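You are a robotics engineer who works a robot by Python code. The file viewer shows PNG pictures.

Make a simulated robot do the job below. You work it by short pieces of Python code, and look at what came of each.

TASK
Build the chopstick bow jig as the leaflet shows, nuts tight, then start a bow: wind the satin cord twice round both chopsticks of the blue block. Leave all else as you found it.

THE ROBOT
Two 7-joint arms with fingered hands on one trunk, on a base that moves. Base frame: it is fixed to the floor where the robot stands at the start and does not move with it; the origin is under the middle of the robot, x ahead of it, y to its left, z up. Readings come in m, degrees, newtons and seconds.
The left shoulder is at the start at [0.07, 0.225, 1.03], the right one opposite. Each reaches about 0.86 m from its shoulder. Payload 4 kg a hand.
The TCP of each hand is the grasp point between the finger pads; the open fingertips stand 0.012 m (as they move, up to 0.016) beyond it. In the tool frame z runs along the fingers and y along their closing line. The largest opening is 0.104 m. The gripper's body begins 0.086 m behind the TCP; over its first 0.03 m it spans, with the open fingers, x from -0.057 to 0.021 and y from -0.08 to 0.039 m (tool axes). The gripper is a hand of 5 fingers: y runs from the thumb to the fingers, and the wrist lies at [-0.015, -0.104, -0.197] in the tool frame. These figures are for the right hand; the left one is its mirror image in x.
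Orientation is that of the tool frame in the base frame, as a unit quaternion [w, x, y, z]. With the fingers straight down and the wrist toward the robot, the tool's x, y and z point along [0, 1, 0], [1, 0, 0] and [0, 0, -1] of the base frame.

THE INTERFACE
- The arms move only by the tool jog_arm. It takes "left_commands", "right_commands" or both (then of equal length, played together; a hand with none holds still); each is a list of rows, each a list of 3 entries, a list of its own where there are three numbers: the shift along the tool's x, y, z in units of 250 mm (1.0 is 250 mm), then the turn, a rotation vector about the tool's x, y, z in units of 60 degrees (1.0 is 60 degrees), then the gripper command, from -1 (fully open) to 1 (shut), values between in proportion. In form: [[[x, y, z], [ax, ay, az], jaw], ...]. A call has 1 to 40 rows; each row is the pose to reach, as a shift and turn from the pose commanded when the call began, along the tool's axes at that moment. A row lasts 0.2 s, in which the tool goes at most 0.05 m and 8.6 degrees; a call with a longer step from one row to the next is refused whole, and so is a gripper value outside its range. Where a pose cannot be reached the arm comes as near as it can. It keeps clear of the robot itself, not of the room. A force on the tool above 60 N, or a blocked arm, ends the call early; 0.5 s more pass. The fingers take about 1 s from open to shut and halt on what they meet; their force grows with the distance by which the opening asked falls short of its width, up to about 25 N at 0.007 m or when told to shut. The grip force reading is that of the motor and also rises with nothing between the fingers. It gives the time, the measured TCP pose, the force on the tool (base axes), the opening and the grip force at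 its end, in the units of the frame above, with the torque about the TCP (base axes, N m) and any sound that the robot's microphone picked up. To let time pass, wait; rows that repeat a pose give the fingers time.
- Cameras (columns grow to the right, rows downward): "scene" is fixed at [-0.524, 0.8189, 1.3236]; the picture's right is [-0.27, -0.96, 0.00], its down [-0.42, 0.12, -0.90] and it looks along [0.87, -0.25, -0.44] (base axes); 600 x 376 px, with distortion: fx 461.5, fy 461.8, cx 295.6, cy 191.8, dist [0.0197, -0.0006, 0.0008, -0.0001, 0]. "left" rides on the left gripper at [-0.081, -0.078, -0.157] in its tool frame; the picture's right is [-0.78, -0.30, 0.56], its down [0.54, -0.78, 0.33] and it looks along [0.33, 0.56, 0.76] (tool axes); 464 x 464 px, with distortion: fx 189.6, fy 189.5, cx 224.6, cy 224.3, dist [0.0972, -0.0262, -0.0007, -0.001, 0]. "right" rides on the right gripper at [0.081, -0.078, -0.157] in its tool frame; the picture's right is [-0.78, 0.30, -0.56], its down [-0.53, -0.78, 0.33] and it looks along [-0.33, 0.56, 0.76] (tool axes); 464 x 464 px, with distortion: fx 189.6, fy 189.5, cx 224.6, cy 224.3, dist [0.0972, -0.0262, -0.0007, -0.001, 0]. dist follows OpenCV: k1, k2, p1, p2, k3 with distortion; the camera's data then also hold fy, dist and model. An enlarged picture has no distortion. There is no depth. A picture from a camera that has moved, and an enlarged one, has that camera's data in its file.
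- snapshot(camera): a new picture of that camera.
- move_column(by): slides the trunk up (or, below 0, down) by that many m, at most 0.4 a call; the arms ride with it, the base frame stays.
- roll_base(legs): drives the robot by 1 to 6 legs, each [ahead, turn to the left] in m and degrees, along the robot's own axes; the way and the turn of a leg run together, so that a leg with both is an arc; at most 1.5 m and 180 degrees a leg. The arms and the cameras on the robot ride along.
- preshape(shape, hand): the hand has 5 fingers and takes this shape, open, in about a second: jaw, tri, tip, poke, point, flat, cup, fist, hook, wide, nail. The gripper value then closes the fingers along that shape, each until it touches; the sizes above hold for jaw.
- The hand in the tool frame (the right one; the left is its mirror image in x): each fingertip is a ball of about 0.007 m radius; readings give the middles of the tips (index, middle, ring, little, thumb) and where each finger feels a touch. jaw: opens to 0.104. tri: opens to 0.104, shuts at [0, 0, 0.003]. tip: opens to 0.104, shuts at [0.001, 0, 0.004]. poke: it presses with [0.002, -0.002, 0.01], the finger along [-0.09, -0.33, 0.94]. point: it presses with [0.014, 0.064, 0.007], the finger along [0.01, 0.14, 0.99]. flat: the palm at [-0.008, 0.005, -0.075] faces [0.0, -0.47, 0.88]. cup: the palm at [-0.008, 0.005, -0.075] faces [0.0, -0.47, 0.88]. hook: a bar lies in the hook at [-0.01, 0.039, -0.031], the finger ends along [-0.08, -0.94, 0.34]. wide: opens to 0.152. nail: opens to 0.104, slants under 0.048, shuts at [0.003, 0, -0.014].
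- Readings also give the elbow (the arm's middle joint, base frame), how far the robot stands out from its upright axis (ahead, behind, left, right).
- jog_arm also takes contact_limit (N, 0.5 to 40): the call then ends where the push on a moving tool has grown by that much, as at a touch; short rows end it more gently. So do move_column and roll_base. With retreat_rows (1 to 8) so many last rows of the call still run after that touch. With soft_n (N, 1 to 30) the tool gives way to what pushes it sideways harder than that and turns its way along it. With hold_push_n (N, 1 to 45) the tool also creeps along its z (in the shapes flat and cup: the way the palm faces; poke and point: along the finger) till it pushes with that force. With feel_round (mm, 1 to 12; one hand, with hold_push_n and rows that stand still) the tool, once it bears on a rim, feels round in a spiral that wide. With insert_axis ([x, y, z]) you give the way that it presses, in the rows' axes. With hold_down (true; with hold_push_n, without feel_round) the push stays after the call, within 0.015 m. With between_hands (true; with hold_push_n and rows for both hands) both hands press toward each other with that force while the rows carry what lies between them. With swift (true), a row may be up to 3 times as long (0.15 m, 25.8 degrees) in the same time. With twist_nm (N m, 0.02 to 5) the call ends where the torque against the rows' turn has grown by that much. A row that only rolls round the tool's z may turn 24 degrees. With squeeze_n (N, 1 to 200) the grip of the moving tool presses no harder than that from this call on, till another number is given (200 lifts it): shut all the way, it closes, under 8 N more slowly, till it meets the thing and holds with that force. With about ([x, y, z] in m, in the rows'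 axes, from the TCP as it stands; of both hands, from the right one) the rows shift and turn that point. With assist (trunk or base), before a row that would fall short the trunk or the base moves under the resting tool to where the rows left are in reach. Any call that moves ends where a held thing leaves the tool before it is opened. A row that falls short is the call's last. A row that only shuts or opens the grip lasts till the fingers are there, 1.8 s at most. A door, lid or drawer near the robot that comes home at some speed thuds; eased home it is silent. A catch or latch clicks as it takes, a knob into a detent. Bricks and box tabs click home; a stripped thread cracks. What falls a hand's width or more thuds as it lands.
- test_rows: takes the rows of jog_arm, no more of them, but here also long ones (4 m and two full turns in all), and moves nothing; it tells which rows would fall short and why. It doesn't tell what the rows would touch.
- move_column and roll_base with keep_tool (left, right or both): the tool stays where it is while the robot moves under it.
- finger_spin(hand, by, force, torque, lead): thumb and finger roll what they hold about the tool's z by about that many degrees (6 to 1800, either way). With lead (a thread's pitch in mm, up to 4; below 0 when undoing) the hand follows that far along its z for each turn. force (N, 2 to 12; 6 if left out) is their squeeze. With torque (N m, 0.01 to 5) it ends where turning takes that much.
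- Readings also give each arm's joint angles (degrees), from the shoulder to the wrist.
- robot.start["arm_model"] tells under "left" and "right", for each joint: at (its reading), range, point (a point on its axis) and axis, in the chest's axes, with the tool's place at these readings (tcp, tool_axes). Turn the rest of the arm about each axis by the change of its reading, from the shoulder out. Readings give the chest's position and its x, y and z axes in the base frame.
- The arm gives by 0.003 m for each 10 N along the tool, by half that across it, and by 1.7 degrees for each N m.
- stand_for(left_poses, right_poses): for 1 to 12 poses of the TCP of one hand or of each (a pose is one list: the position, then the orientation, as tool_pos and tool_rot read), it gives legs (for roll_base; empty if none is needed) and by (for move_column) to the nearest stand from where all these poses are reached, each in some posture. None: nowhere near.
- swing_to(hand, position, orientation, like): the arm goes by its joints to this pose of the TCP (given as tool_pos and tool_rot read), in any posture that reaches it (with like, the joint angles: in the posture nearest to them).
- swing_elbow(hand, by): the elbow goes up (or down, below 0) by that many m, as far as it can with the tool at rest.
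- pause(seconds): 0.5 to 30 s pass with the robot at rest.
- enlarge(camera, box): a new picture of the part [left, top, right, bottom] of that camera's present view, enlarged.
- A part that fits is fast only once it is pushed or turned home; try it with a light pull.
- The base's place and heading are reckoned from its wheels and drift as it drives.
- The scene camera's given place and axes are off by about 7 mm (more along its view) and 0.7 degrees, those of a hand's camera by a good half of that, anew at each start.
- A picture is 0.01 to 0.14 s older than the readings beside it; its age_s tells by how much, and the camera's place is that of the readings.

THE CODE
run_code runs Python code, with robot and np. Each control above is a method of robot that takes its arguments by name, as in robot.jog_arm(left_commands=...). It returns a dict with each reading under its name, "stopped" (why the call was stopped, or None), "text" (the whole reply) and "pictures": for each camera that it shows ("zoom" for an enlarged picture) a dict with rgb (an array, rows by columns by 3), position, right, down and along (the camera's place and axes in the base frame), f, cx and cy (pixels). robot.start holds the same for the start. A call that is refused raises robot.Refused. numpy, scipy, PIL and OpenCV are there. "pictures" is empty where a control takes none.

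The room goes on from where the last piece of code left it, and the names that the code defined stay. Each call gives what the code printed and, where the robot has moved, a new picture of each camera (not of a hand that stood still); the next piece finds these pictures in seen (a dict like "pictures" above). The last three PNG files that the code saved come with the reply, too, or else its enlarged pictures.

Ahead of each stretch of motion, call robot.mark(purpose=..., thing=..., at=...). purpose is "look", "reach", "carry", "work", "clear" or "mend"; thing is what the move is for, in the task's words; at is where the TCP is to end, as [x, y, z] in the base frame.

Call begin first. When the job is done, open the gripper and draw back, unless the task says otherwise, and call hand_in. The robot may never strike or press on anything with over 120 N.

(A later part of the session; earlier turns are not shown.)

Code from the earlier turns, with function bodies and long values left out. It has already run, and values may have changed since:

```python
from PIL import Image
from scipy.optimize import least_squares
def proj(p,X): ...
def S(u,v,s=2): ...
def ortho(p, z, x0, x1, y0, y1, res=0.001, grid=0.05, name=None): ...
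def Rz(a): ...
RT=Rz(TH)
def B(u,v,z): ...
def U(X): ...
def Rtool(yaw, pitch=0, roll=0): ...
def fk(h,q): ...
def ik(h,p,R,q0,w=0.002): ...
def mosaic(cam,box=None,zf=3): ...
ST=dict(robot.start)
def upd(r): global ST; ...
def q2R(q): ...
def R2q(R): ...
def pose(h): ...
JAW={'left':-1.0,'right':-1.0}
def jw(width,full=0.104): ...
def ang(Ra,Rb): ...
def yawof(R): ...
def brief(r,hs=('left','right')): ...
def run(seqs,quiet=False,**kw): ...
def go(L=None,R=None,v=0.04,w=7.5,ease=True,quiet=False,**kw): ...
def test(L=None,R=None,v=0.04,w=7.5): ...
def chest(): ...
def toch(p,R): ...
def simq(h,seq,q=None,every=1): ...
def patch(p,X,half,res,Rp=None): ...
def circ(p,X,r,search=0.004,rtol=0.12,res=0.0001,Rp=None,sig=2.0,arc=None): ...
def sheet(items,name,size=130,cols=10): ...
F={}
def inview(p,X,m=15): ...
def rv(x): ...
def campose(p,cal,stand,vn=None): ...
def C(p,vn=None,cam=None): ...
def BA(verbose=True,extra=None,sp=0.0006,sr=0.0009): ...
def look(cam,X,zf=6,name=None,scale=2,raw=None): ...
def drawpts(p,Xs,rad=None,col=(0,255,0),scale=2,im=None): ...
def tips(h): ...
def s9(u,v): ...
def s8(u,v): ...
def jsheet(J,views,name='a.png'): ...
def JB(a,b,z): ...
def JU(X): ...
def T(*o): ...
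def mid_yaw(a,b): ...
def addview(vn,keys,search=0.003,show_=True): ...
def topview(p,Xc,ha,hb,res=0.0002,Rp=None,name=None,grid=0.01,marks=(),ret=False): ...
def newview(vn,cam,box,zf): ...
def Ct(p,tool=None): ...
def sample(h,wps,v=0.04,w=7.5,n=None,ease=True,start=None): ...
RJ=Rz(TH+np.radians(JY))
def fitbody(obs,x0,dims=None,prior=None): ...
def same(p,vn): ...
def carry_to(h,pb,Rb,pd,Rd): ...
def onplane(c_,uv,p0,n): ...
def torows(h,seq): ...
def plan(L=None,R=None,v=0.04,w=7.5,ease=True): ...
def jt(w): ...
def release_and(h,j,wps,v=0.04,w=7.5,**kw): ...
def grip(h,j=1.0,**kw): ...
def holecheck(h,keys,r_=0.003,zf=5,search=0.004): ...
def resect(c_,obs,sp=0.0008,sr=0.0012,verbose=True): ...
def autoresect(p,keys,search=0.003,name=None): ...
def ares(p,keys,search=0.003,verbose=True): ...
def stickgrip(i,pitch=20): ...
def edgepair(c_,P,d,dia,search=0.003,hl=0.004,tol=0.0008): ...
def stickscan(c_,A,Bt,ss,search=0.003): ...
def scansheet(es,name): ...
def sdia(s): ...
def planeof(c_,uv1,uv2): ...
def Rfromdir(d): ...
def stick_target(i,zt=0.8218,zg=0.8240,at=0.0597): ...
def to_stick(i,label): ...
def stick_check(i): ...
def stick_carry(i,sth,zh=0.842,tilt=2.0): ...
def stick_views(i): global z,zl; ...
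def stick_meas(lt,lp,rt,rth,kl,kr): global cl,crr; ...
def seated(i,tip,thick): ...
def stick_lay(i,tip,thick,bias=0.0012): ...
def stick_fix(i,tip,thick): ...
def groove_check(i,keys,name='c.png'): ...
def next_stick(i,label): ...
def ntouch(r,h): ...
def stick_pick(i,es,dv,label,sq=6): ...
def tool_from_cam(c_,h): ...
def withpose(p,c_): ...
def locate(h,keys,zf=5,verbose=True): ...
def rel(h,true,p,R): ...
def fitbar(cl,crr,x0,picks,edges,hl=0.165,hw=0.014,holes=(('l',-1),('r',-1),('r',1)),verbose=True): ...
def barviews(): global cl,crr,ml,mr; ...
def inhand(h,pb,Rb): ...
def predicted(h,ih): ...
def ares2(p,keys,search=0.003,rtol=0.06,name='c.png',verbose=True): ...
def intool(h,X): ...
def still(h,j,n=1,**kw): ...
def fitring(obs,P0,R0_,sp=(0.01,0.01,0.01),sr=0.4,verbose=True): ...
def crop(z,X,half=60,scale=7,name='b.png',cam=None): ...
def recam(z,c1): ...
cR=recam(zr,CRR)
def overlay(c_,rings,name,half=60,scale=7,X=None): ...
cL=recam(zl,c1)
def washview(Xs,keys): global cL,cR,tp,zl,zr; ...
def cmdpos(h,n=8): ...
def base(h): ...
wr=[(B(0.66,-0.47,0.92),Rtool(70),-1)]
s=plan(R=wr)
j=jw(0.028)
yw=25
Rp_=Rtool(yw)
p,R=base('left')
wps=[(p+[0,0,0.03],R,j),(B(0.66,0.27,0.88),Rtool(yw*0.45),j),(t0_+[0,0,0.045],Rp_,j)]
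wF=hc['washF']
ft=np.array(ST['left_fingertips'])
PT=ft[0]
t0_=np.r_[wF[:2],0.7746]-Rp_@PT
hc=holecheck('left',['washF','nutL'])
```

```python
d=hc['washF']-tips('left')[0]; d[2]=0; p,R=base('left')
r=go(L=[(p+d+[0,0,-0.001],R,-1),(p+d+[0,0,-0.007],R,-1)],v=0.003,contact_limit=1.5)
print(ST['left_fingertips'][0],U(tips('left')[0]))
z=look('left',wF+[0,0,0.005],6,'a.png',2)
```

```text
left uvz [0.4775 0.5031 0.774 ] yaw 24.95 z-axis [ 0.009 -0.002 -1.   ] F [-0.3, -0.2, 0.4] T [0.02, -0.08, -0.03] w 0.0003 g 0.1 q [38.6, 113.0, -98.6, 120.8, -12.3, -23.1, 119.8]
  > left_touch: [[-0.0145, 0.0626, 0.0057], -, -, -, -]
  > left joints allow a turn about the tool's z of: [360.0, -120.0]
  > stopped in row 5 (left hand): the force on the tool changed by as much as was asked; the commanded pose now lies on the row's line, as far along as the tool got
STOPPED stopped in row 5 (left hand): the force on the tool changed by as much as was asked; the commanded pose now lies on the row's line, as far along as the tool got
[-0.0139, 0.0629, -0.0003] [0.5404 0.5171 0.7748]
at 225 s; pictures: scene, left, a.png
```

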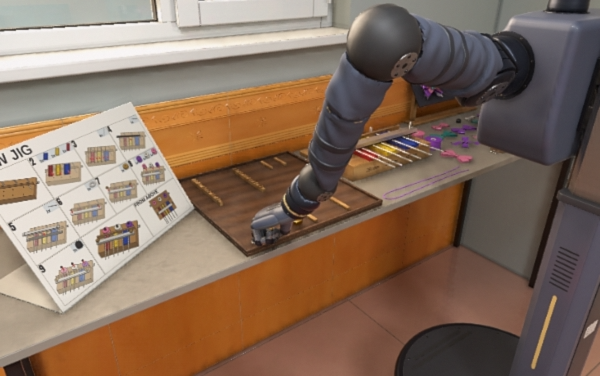

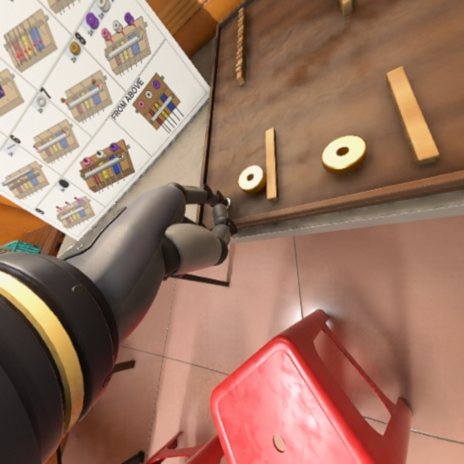

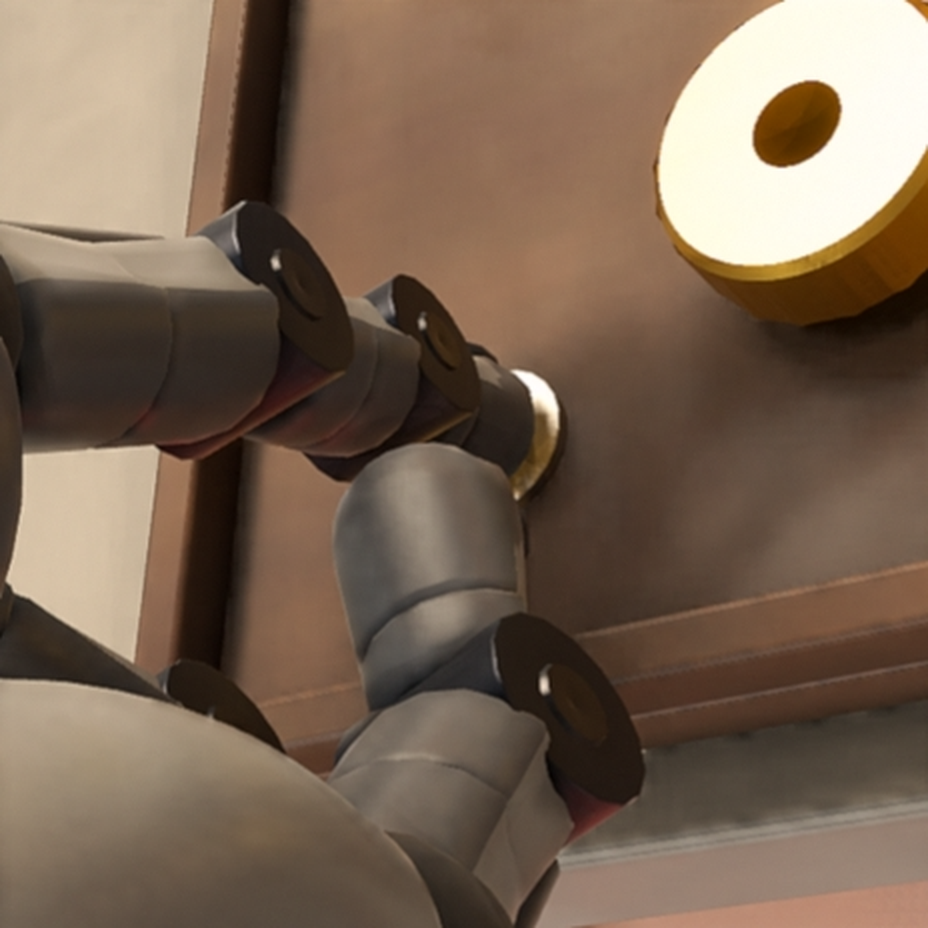

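```python
p,R=base('left'); d=B(0.633,0.516,0)-np.r_[wF[:2],0]
robot.mark(purpose='work',thing='second washer',at=[float(x) for x in p+d])
r=go(L=[(p+d,R,-1)],v=0.012,hold_push_n=2)
print(U(tips('left')[0]))
z=look('left',tips('left')[0],5,'a.png',2)
```

```text
left uvz [0.5717 0.5032 0.7749] yaw 24.84 z-axis [ 0.004 -0.001 -1.   ] F [0.0, 0.6, -0.1] T [0.02, 0.01, 0.02] w 0.0959 g 0.1 q [24.6, 103.2, -73.2, 113.3, 16.4, -26.0, 97.9]
  > left joints allow a turn about the tool's z of: [360.0, -140.0]
[0.6331 0.5175 0.7755]
at 227 s; pictures: scene, left, a.png
```

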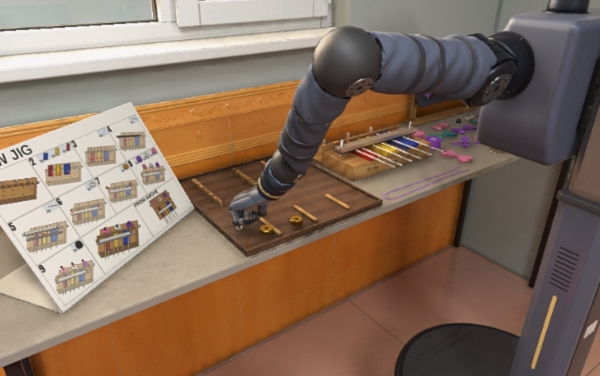

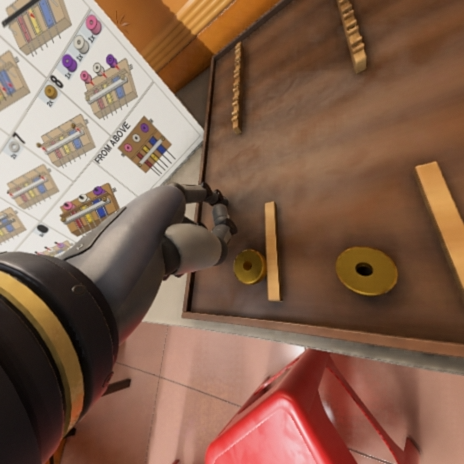

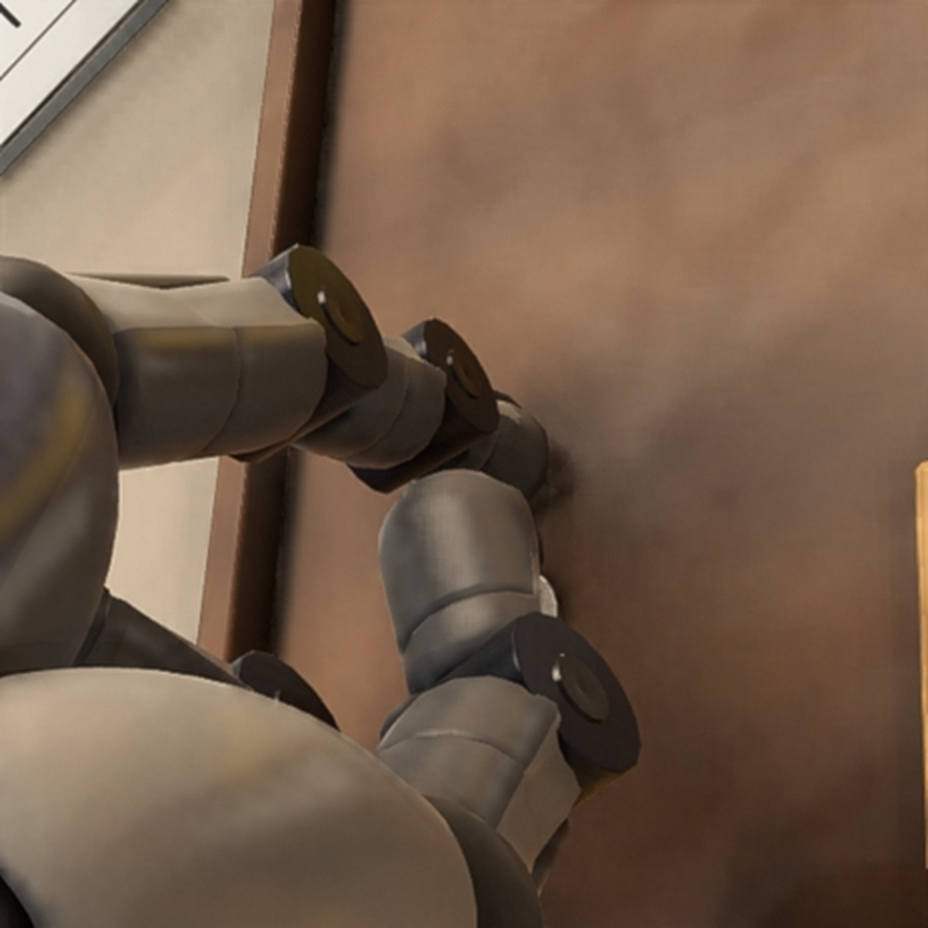

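```python
z=look('scene',B(0.60,0.51,0.775),6,'a.png',2); cs=C(z)
d=circ(cs,B(0.61,0.518,0.7688),0.008,search=0.012); print(U(d['X']),d['r'],d['s'])
d2=circ(cs,F['nutL'][0],0.0042,search=0.005); print(U(d2['X']-F['nutL'][0]))
im=topview(cs,B(0.59,0.50,0.7688),0.06,0.07,0.0002,name='b.png')
```

```text
[0.6151 0.5176 0.7688] 0.008090659616850864 0.7129128288953637
[-0.  0.  0.]
at 227 s; pictures: a.png, b.png
```

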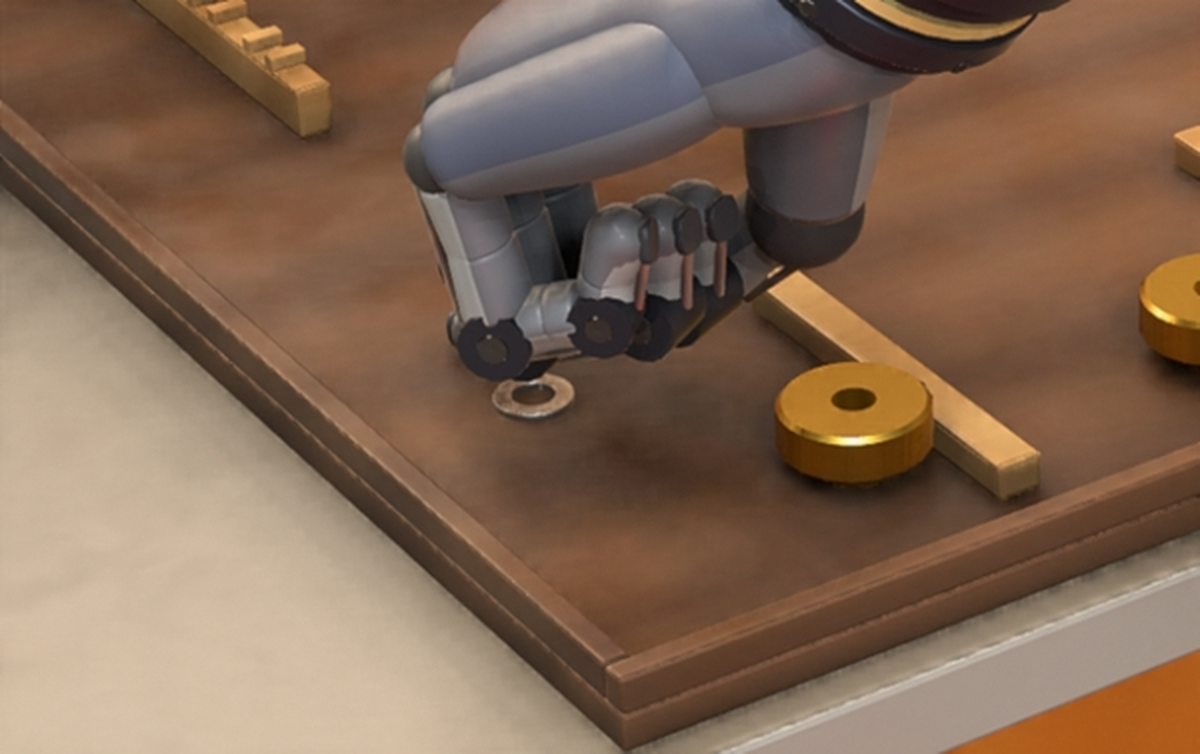

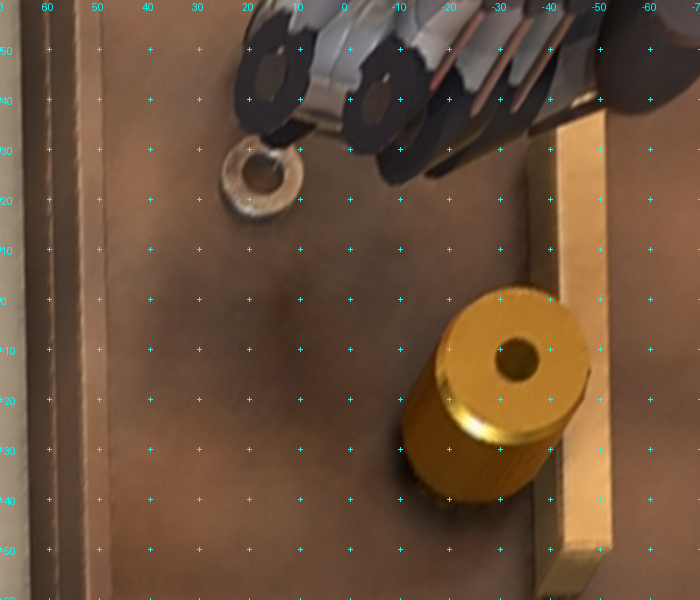

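```python
w0=d['X']; F['washF']=(w0,0.008); Rw=Rtool(6); mid=np.array([-0.0023,-0.0008,-0.0141])
pd=np.r_[w0[:2],0.7674+0.012]-Rw@mid
robot.mark(purpose='reach',thing='second washer',at=[float(x) for x in pd])
p,R=base('left')
r=go(L=[(p+[0,0,0.02],R,-1),(np.r_[pd[:2],0.808],Rw,-1)],v=0.02)
r=upd(robot.preshape(shape='nail',hand='left')); JAW['left']=-1
tp,c1=locate('left',['nutL','nutR'])
zz=look('left',w0,6); d=circ(recam(zz,c1),w0,0.008); print('washer',U(d['X']),d['r'],'tool cam',U(tp[0]),'cmd',U(base('left')[0]),'read',U(pose('left')[0]))
```

```text
left uvz [0.6167 0.5205 0.8098] yaw 6.16 z-axis [ 0.     0.003 -1.   ] F [-0.2, -0.2, -0.7] T [0.01, 0.01, 0.01] w 0.0959 g 0.1 q [-7.2, 109.3, -42.6, 102.7, 44.5, -3.8, 64.6]
  > left joints allow a turn about the tool's z of: [90.0, -160.0]
resect shift [ 0.42  0.2  -0.21] [ 0.   -0.01  0.01] res [ 0.03  0.01 -0.03 -0.03]
washer [0.6152 0.5173 0.7688] 0.007971548440624173 tool cam [0.6174 0.5202 0.8095] cmd [0.6155 0.5203 0.8073] read [0.617  0.5202 0.8097]
at 233 s; pictures: scene, left, c.png
```

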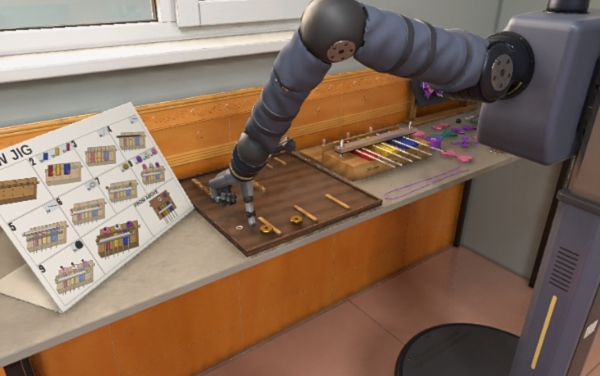

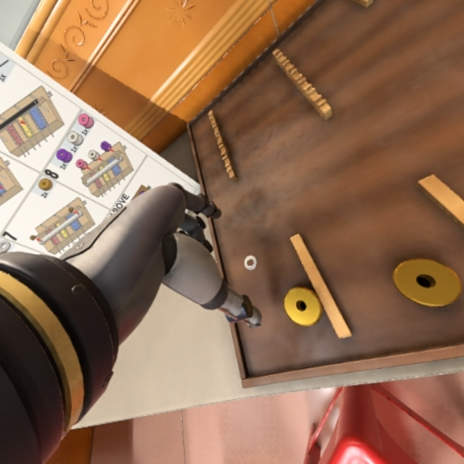

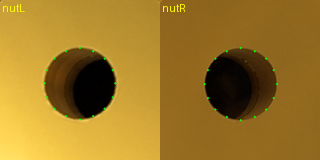

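```python
w0=d['X']; F['washF']=(w0,0.008); pd=np.r_[w0[:2],0.7674+0.012]-Rw@mid; j=jw(0.026)
p,R=base('left')
r=go(L=[(np.r_[pd[:2],0.797],Rw,jw(0.05)),(np.r_[pd[:2],0.783],Rw,j),(pd,Rw,j)],v=0.008,contact_limit=2.0)
hc=holecheck('left',['washF','nutL']); ft=np.array(ST['left_fingertips'])
tp,c1=locate('left',['nutL','nutR','washF'])
print('washer in tool',tp[1].T@(w0-tp[0]),(ft[0]+ft[4])/2,'tool cam',U(tp[0]),'cmd',U(base('left')[0]))
z=look('left',w0+RT@[-0.015,-0.01,0.005],3,'a.png',2)
```

```text
left uvz [0.6158 0.518  0.7654] yaw 6.16 z-axis [ 0.     0.003 -1.   ] F [0.2, 0.7, -0.5] T [0.02, 0.03, 0.01] w 0.0243 g 0.1 q [-5.6, 100.9, -43.2, 99.2, 40.6, -6.7, 62.4]
  > left joints allow a turn about the tool's z of: [70.0, -160.0]
washF [-1.12 -1.91  0.  ] r 7.85 s 1.05
nutL [-0.51 -1.51  0.  ] r 4.26 s 1.03
resect shift [0.03 0.82 1.93] [ 0.01 -0.    0.02] res [-0.1   0.02  0.06 -0.11 -0.03  0.06]
washer in tool [-0.0014 -0.001  -0.0015] [-0.0027 -0.0014 -0.015 ] tool cam [0.6161 0.5189 0.7673] cmd [0.6157 0.5201 0.7659]
at 237 s; pictures: scene, left, c.png, a.png
```

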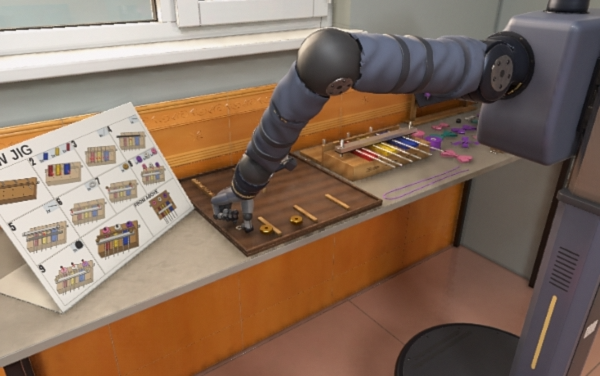

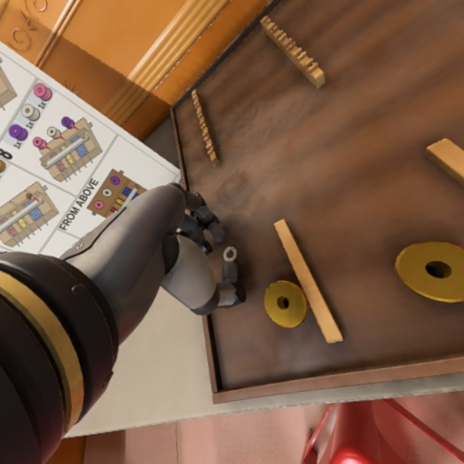

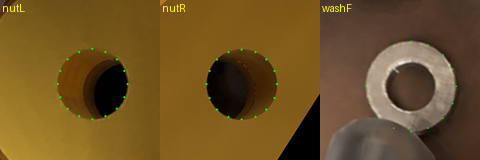

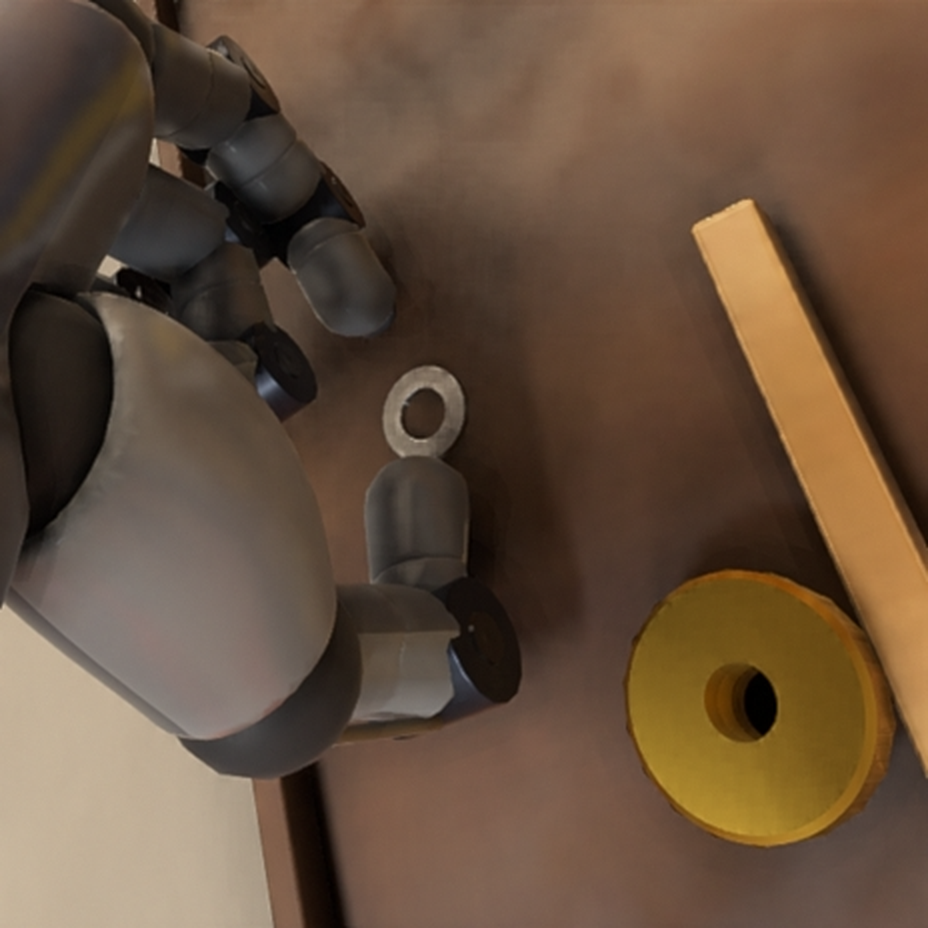

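```python
p,R=base('left'); p1=p+R@[0.0006,0.0003,0]; j=JAW['left']
r=run({'left':[(p1,R,j)]*5},hold_push_n=3)
if 'left_touch' not in r or ST['left_ft_force'][2]<1.5: r=still('left',j,3,hold_push_n=3)
r=still('left',1,7,squeeze_n=5,hold_push_n=3)
if ST['left_grasp_force']<2: r=still('left',1,4,squeeze_n=5,hold_push_n=3)
if ST['left_grasp_force']>2 and ST['left_width']>0.006:
    robot.mark(purpose='carry',thing='second washer',at=[float(x) for x in JB(0,-0.148,0.85)])
    p,R=base('left'); r=run({'left':[(p+[0,0,0.008*i],R,1) for i in range(1,6)]})
print(ST['left_fingertips'])
p,R=pose('left'); Xw=p+R@[-0.003,0,-0.009]
z=look('left',Xw,6,'a.png',2)
```

```text
left uvz [0.6156 0.5198 0.761 ] yaw 6.16 z-axis [ 0.  0. -1.] F [-0.1, 0.5, 1.5] T [0.02, -0.03, -0.02] w 0.0265 g 0.1 q [-6.4, 99.8, -42.4, 98.5, 40.6, -6.9, 61.7]
  > left_mean force: [-0.18, 0.18, 0.11]
  > left_touch: [[-0.006, 0.0156, -0.0072], -, -, -, -]
  > right_mean force: [-0.2, 0.01, 0.05]
  > left joints allow a turn about the tool's z of: [70.0, -170.0]
left uvz [0.6166 0.5201 0.7603] yaw 6.16 z-axis [ 0.     0.003 -1.   ] F [0.0, 0.3, 3.1] T [-0.04, -0.01, 0.02] w 0.0089 g 5.0 q [-6.1, 99.8, -42.7, 98.4, 40.5, -6.7, 61.9]
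  > left_mean force: [-0.17, -0.13, 2.59]
  > left_touch: [[-0.0041, 0.0081, -0.0074], -, -, -, [-0.0016, -0.0093, -0.0082]]
  > right_mean force: [0.09, 0.07, -0.02]
  > left joints allow a turn about the tool's z of: [60.0, -170.0]
left uvz [0.6154 0.5188 0.8009] yaw 6.16 z-axis [ 0.     0.003 -1.   ] F [-1.1, -1.1, -0.1] T [0.0, 0.0, -0.03] w 0.0083 g 5.5 q [-5.7, 107.3, -43.5, 102.4, 43.7, -5.0, 63.8]
  > left_touch: [[-0.0024, 0.007, -0.0064], -, -, -, [-0.0021, -0.0087, -0.0082]]
  > left joints allow a turn about the tool's z of: [90.0, -160.0]
[[-0.0037, 0.0102, -0.0147], [0.0087, -0.0031, -0.057], [0.0246, -0.0061, -0.064], [0.0366, -0.0062, -0.0704], [-0.0032, -0.0143, -0.0154]]
at 242 s; pictures: scene, left, a.png
```

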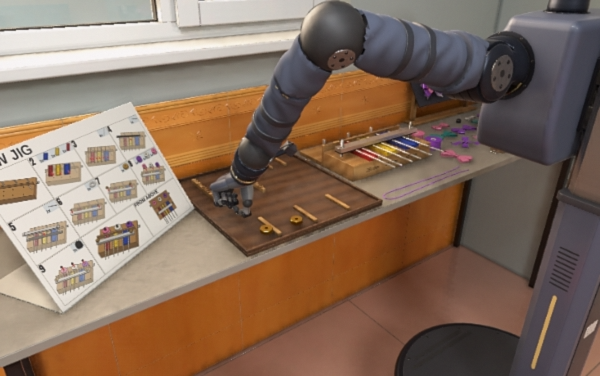

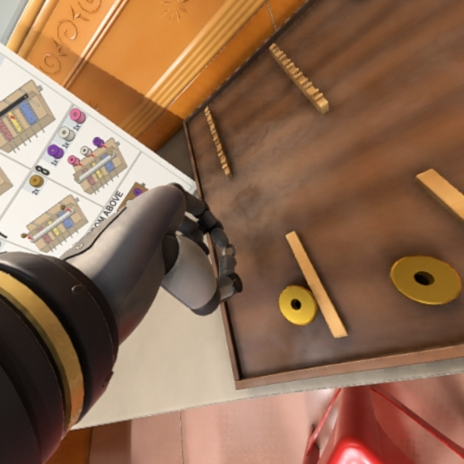

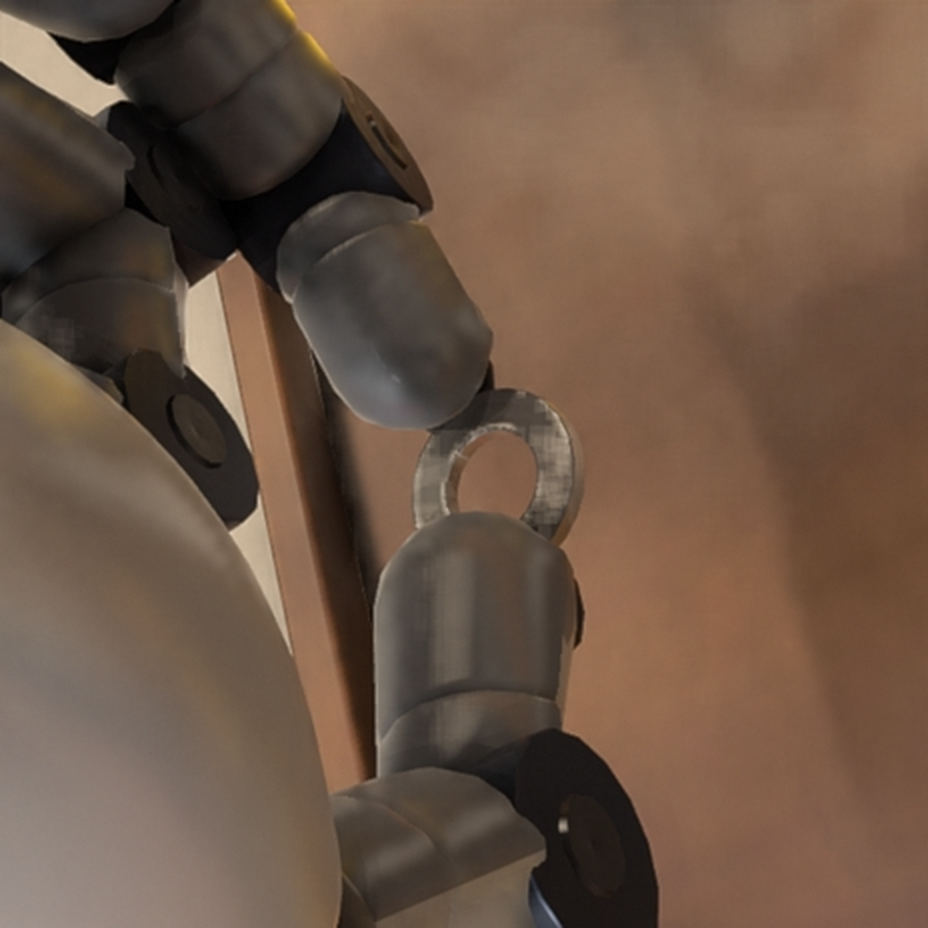

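```python
c_=Ct(z)
outer=[(500,389),(535,398),(560,420),(571,450),(572,485),(565,515),(552,540),(415,520),(413,490),(418,460),(432,432)]
inner=[(497,425),(524,436),(537,462),(536,495),(523,517),(444,508),(445,480),(455,450),(472,433)]
obs=[(c_,S(*u),0.0078,0) for u in outer]+[(c_,S(*u),0.0045,0) for u in inner]
p,R=pose('left')
P,Rw_=fitring(obs,p+R@[-0.004,-0.001,-0.0078],np.eye(3),sp=(0.003,0.003,0.0003))
IHw=R.T@(P-p); print(IHw,R.T@Rw_[:,2])
Rd=Rtool(0); pd=JB(0,-0.148,0.867)-Rd@IHw
wps=[(B(0.63,0.47,0.85),Rtool(6),1),(B(0.68,0.25,0.885),Rtool(4),1),(B(0.73,-0.05,0.89),Rd,1),(pd+RT@[0,0.015,0.014],Rd,1),(pd,Rd,1)]
s=plan(L=wps,v=0.03); simq('left',s['left'],every=5); test(L=wps,v=0.03)
```

```text
res [-0.13 -0.15  0.02 -0.03 -0.04  0.03  0.08 -0.04 -0.11 -0.07 -0.13  0.16  0.13  0.04  0.08 -0.03  0.28  0.02  0.15  0.15] sd [0.11 0.2  0.3  0.75 1.44]
[-0.0042 -0.0014 -0.0078] [ 0.0207 -0.017  -0.9996]
0 [ -6. 108. -42. 104.  44.  -6.  64.] [0.31 0.5  1.24]
5 [ -6. 107. -25. 122.  46. -31.  68.] [0.31 0.5  1.24]
10 [ 20.  59. -23. 130.  39. -84.  49.] [0.36 0.46 0.99]
15 [  38.   34.  -43.  125.   24. -102.   55.] [0.47 0.36 0.94]
20 [  48.   11.  -56.  109.   16. -105.   60.] [0.53 0.23 0.94]
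25 [ 53. -10. -63.  81.  10. -97.  64.] [0.55 0.11 0.97]
26 [ 53. -11. -63.  78.   9. -96.  65.] [0.54 0.1  0.97]
27 rows: every row is in reach
left fingertips at the last pose, as now bent (base frame): [[0.782, 0.063, 0.874], [0.765, 0.069, 0.918], [0.757, 0.084, 0.925], [0.753, 0.095, 0.931], [0.758, 0.054, 0.876]]
at 242 s; pictures: scene
```

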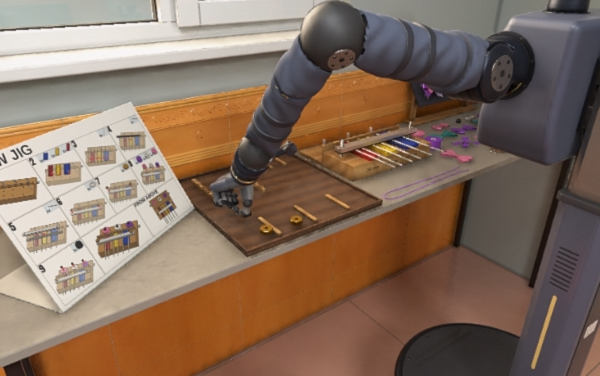

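```python
r=go(L=wps,v=0.032,w=6)
tpr,c1r=locate('right',['bJF','yJF','rJF','bJB','yJB','purple'],zf=6); CRR={k:c1r[k] for k in ('position','right','down','along')}
im1=Image.open('c.png').copy()
P=washview(JB(0,-0.148,0.862),['bJF','pink','purple','bJB'])
im2=Image.open('c.png'); o=Image.new('RGB',(max(im1.width,im2.width),im1.height+im2.height)); o.paste(im1,(0,0)); o.paste(im2,(0,im1.height)); o.save('c.png')
print('cam',U(tp[0]),'cmd',U(base('left')[0]))
```

```text
left uvz [ 0.7491 -0.1929  0.8611] yaw 0.06 z-axis [ 0.002  0.001 -1.   ] F [0.0, -0.2, 0.6] T [-0.02, -0.02, 0.0] w 0.0084 g 4.6 q [74.6, -6.1, -88.7, 78.8, 37.5, -86.9, 86.2]
  > left_touch: [[-0.0033, 0.0053, -0.0074], -, -, -, [-0.0022, -0.0083, -0.0069]]
  > left joints allow a turn about the tool's z of: [130.0, -30.0]
resect shift [0.25 0.35 0.2 ] [-0.09 -0.02 -0.04] res [-0.15 -0.19 -0.1  -0.31 -0.26  0.08 -0.19 -0.06  2.77  2.6   0.19 -0.08]
resect shift [-0.29 -0.21  1.91] [ 0.01 -0.    0.08] res [ 0.08 -0.52  0.12  0.24  0.23 -0.54 -0.8   5.27]
washer by in-hand pose [-0.0025 -0.1491  0.8708]
cam [ 0.7487 -0.1929  0.863 ] cmd [ 0.749  -0.1923  0.8609]
at 250 s; pictures: scene, left, a.png, b.png, c.png
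```

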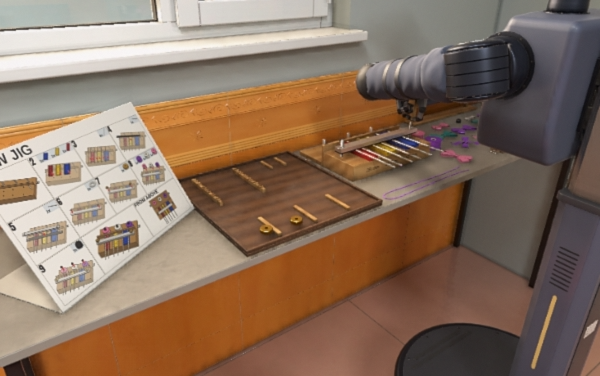

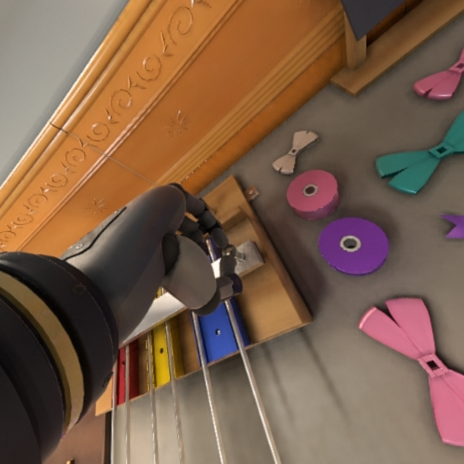

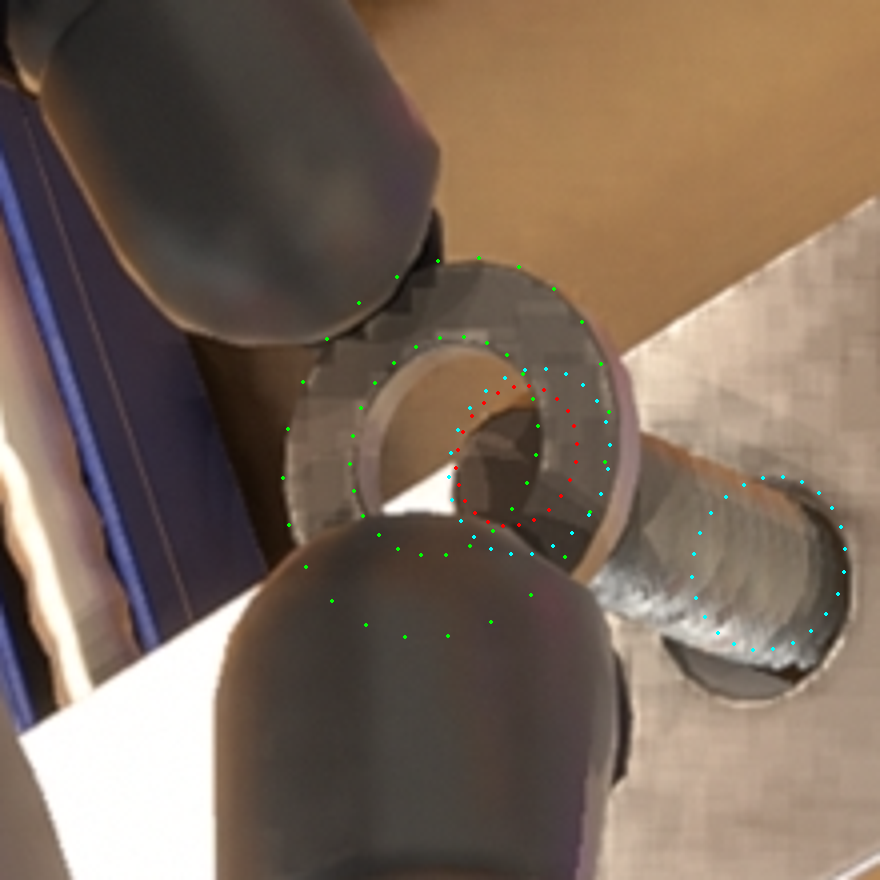

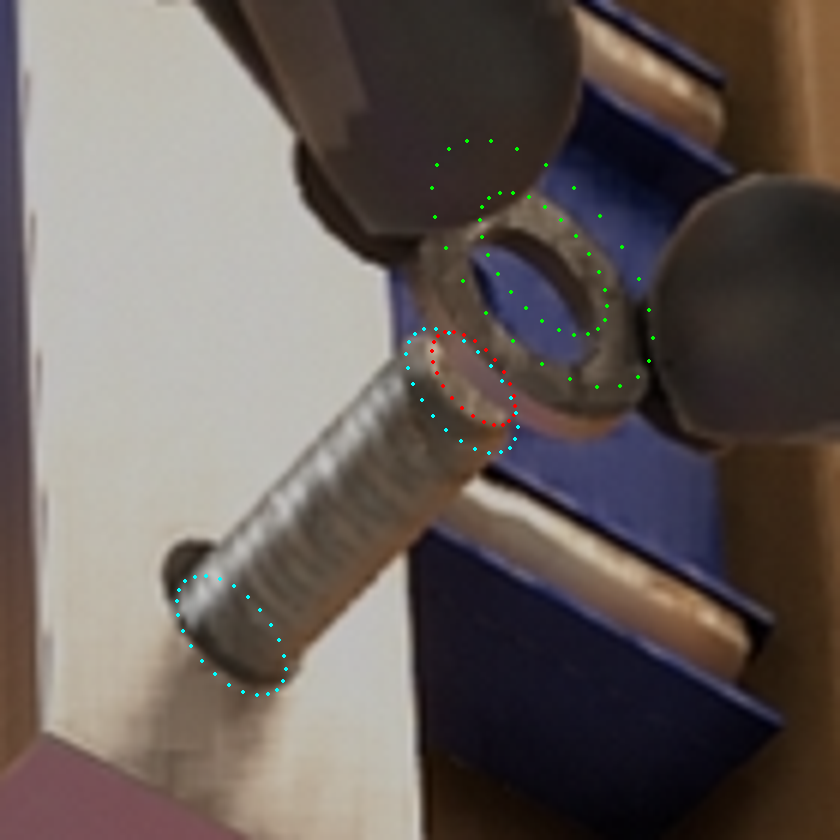

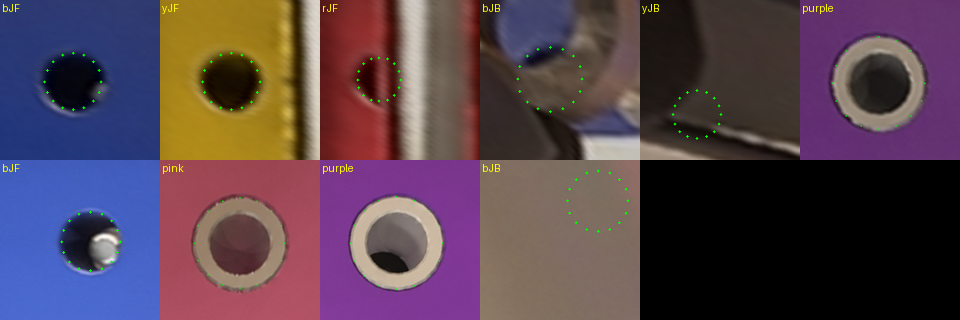

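```python
tpr,c1r=locate('right',['bJF','yJF','purple'],zf=6); CRR={k:c1r[k] for k in ('position','right','down','along')}
P=washview(JB(0,-0.148,0.862),['bJF','pink','purple','yJF'])
print('cam',U(tp[0]),'cmd',U(base('left')[0]))
```

```text
resect shift [ 0.49  0.1  -0.1 ] [-0.03 -0.03  0.02] res [-0.09  0.   -0.03  0.02  0.14 -0.02]
resect shift [ 0.11 -0.17  1.43] [0.01 0.02 0.  ] res [-0.13  0.1  -0.08  0.31  0.23 -0.39 -0.03 -0.08]
washer by in-hand pose [-0.002  -0.1493  0.8703]
cam [ 0.7491 -0.193   0.8625] cmd [ 0.749  -0.1923  0.8609]
at 250 s; pictures: c.png, a.png, b.png
```

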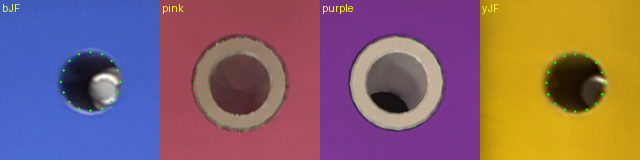

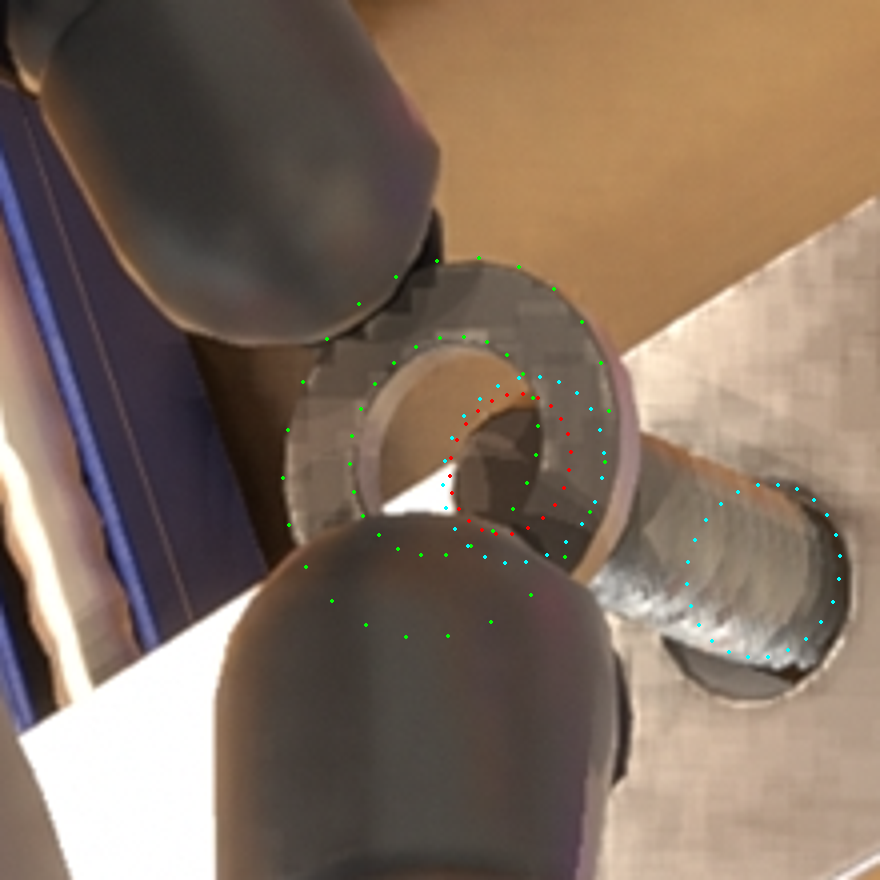

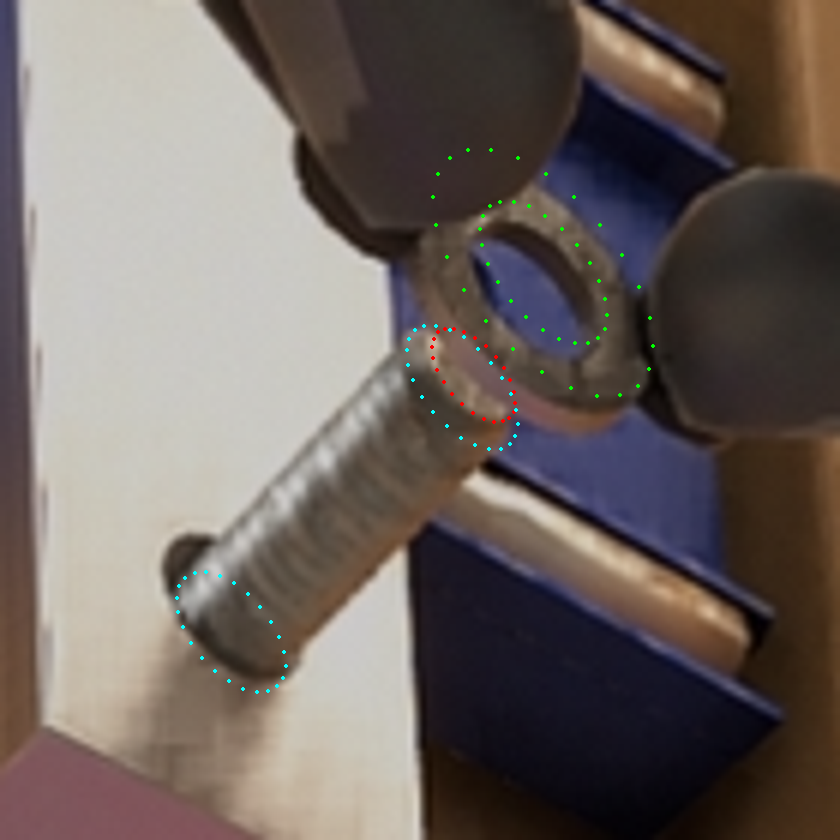

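```python
def fixP(P,dl,dr,sl=4,sr=6):
    o=[(cL,proj(cL,P)[0]+np.array(dl)/sl),(cR,proj(cR,P)[0]+np.array(dr)/sr)]
    f=lambda X:np.concatenate([(proj(c,X)[0]-uv)*((X-c['position'])@c['along'])/c['f']*1e3 for c,uv in o])
    s=least_squares(f,P,x_scale=1e-3); print('fix',np.round(RJ.T@(s.x-P)*1e3,2),'res',np.round(s.fun,2)); return s.x
P2=fixP(P,(2,-8),(-5,18)); print(JU(P2))
IHw=tp[1].T@(fixP(P,(6,2),(-5,18))-tp[0]); print(IHw)
p,R=base('left'); d=JB(0,-0.148,0.8655)-P2
r=go(L=[(p+d,R,1)],v=0.003)
P=washview(JB(0,-0.148,0.862),['bJF','pink','purple','yJF'])
print('cam',U(tp[0]),'cmd',U(base('left')[0]))
```

```text
fix [ 0.9   0.43 -1.34] res [0.01 0.08 0.07 0.03]
[-0.0011 -0.1489  0.869 ]
fix [ 0.63  0.38 -1.33] res [-0.02 -0.13 -0.12 -0.06]
[-0.0038 -0.0007 -0.0065]
left uvz [ 0.7501 -0.1912  0.8575] yaw 0.06 z-axis [ 0.001 -0.002 -1.   ] F [0.5, 1.1, 0.2] T [-0.01, -0.01, -0.03] w 0.0084 g 5.3 q [74.2, -5.9, -88.9, 78.9, 37.1, -86.6, 86.3]
  > left_touch: [[-0.0036, 0.0058, -0.0063], -, -, -, [-0.0027, -0.0088, -0.0071]]
  > left joints allow a turn about the tool's z of: [130.0, -30.0]
resect shift [-0.39 -0.59  1.35] [0.01 0.03 0.01] res [-0.07  0.11 -0.09  0.29  0.23 -0.36 -0.06 -0.08]
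washer by in-hand pose [-0.001  -0.1475  0.8653]
cam [ 0.7495 -0.1916  0.8588] cmd [ 0.75   -0.1916  0.8574]
at 251 s; pictures: scene, left, c.png, a.png, b.png
```

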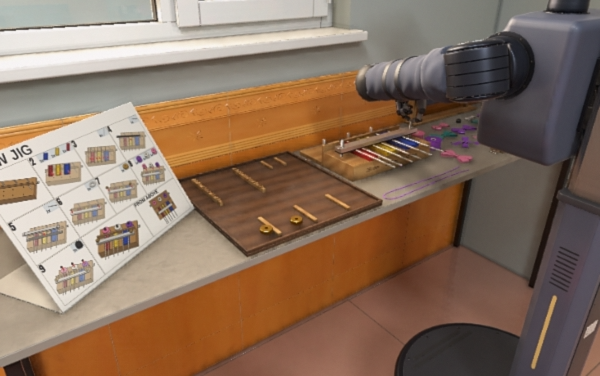

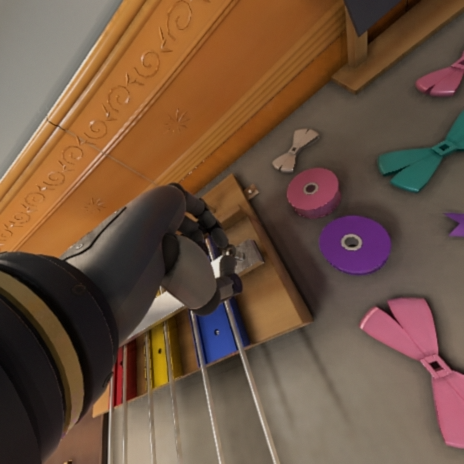

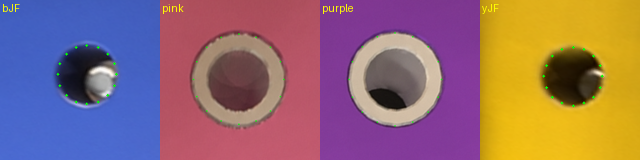

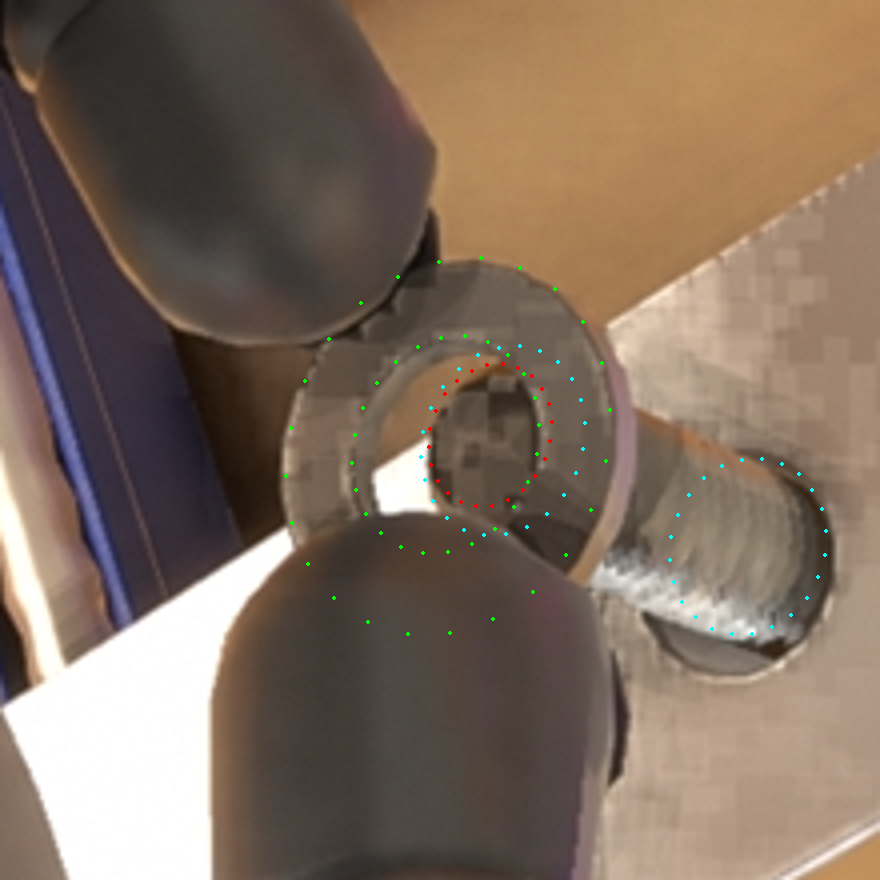

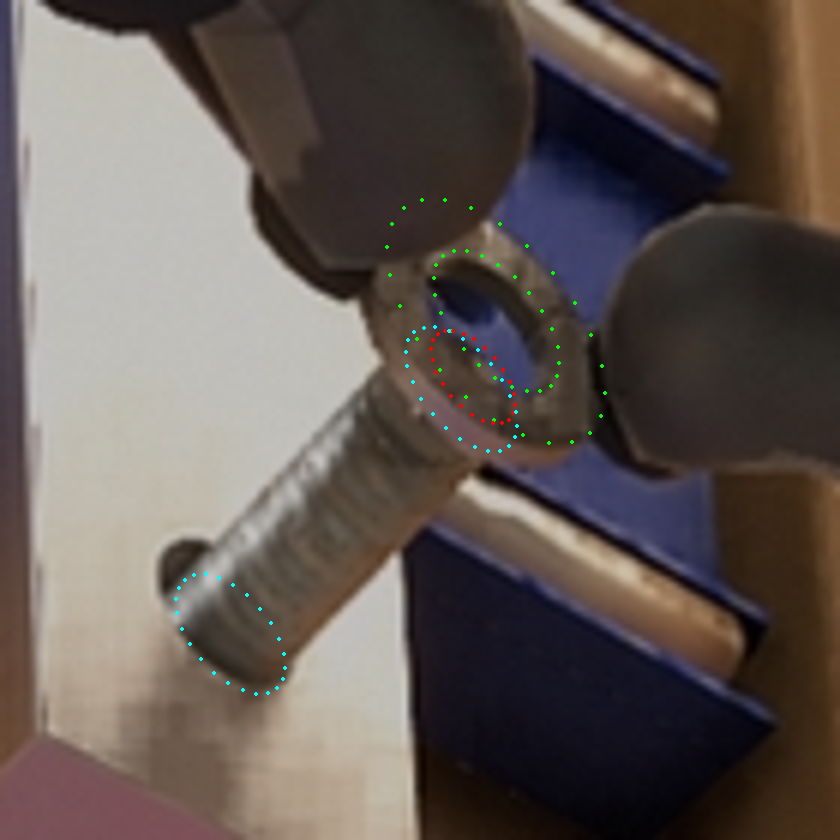

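```python
P2=fixP(P,(-2,-7),(-6,6)); print(JU(P2))
p,R=base('left'); d=JB(0,-0.148,P2[2])-P2; print(RJ.T@d)
r=go(L=[(p+d+[0,0,-0.0005],R,1),(p+d+[0,0,-0.0075],R,1)],v=0.0015,contact_limit=2.0)
P=washview(JB(0,-0.148,0.862),['bJF','pink','purple','yJF'])
```

```text
fix [ 0.45  0.34 -0.69] res [0.04 0.23 0.22 0.09]
[-0.0006 -0.1471  0.8646]
[ 0.0006 -0.0009  0.    ]
left uvz [ 0.7507 -0.193   0.8496] yaw 0.06 z-axis [ 0.001 -0.002 -1.   ] F [-0.6, -0.5, -0.1] T [-0.01, 0.0, 0.0] w 0.0084 g 4.7 q [73.5, -6.0, -89.3, 78.2, 36.5, -85.8, 86.3]
  > left_touch: [[-0.0023, 0.0067, -0.0076], -, -, -, [-0.0023, -0.0082, -0.007]]
  > left joints allow a turn about the tool's z of: [130.0, -30.0]
resect shift [-0.34  0.87  2.01] [0.04 0.03 0.02] res [-0.14  0.08 -0.08  0.32  0.2  -0.38 -0.03 -0.05]
washer by in-hand pose [ 0.0001 -0.1478  0.8581]
at 252 s; pictures: scene, left, c.png, a.png, b.png
```

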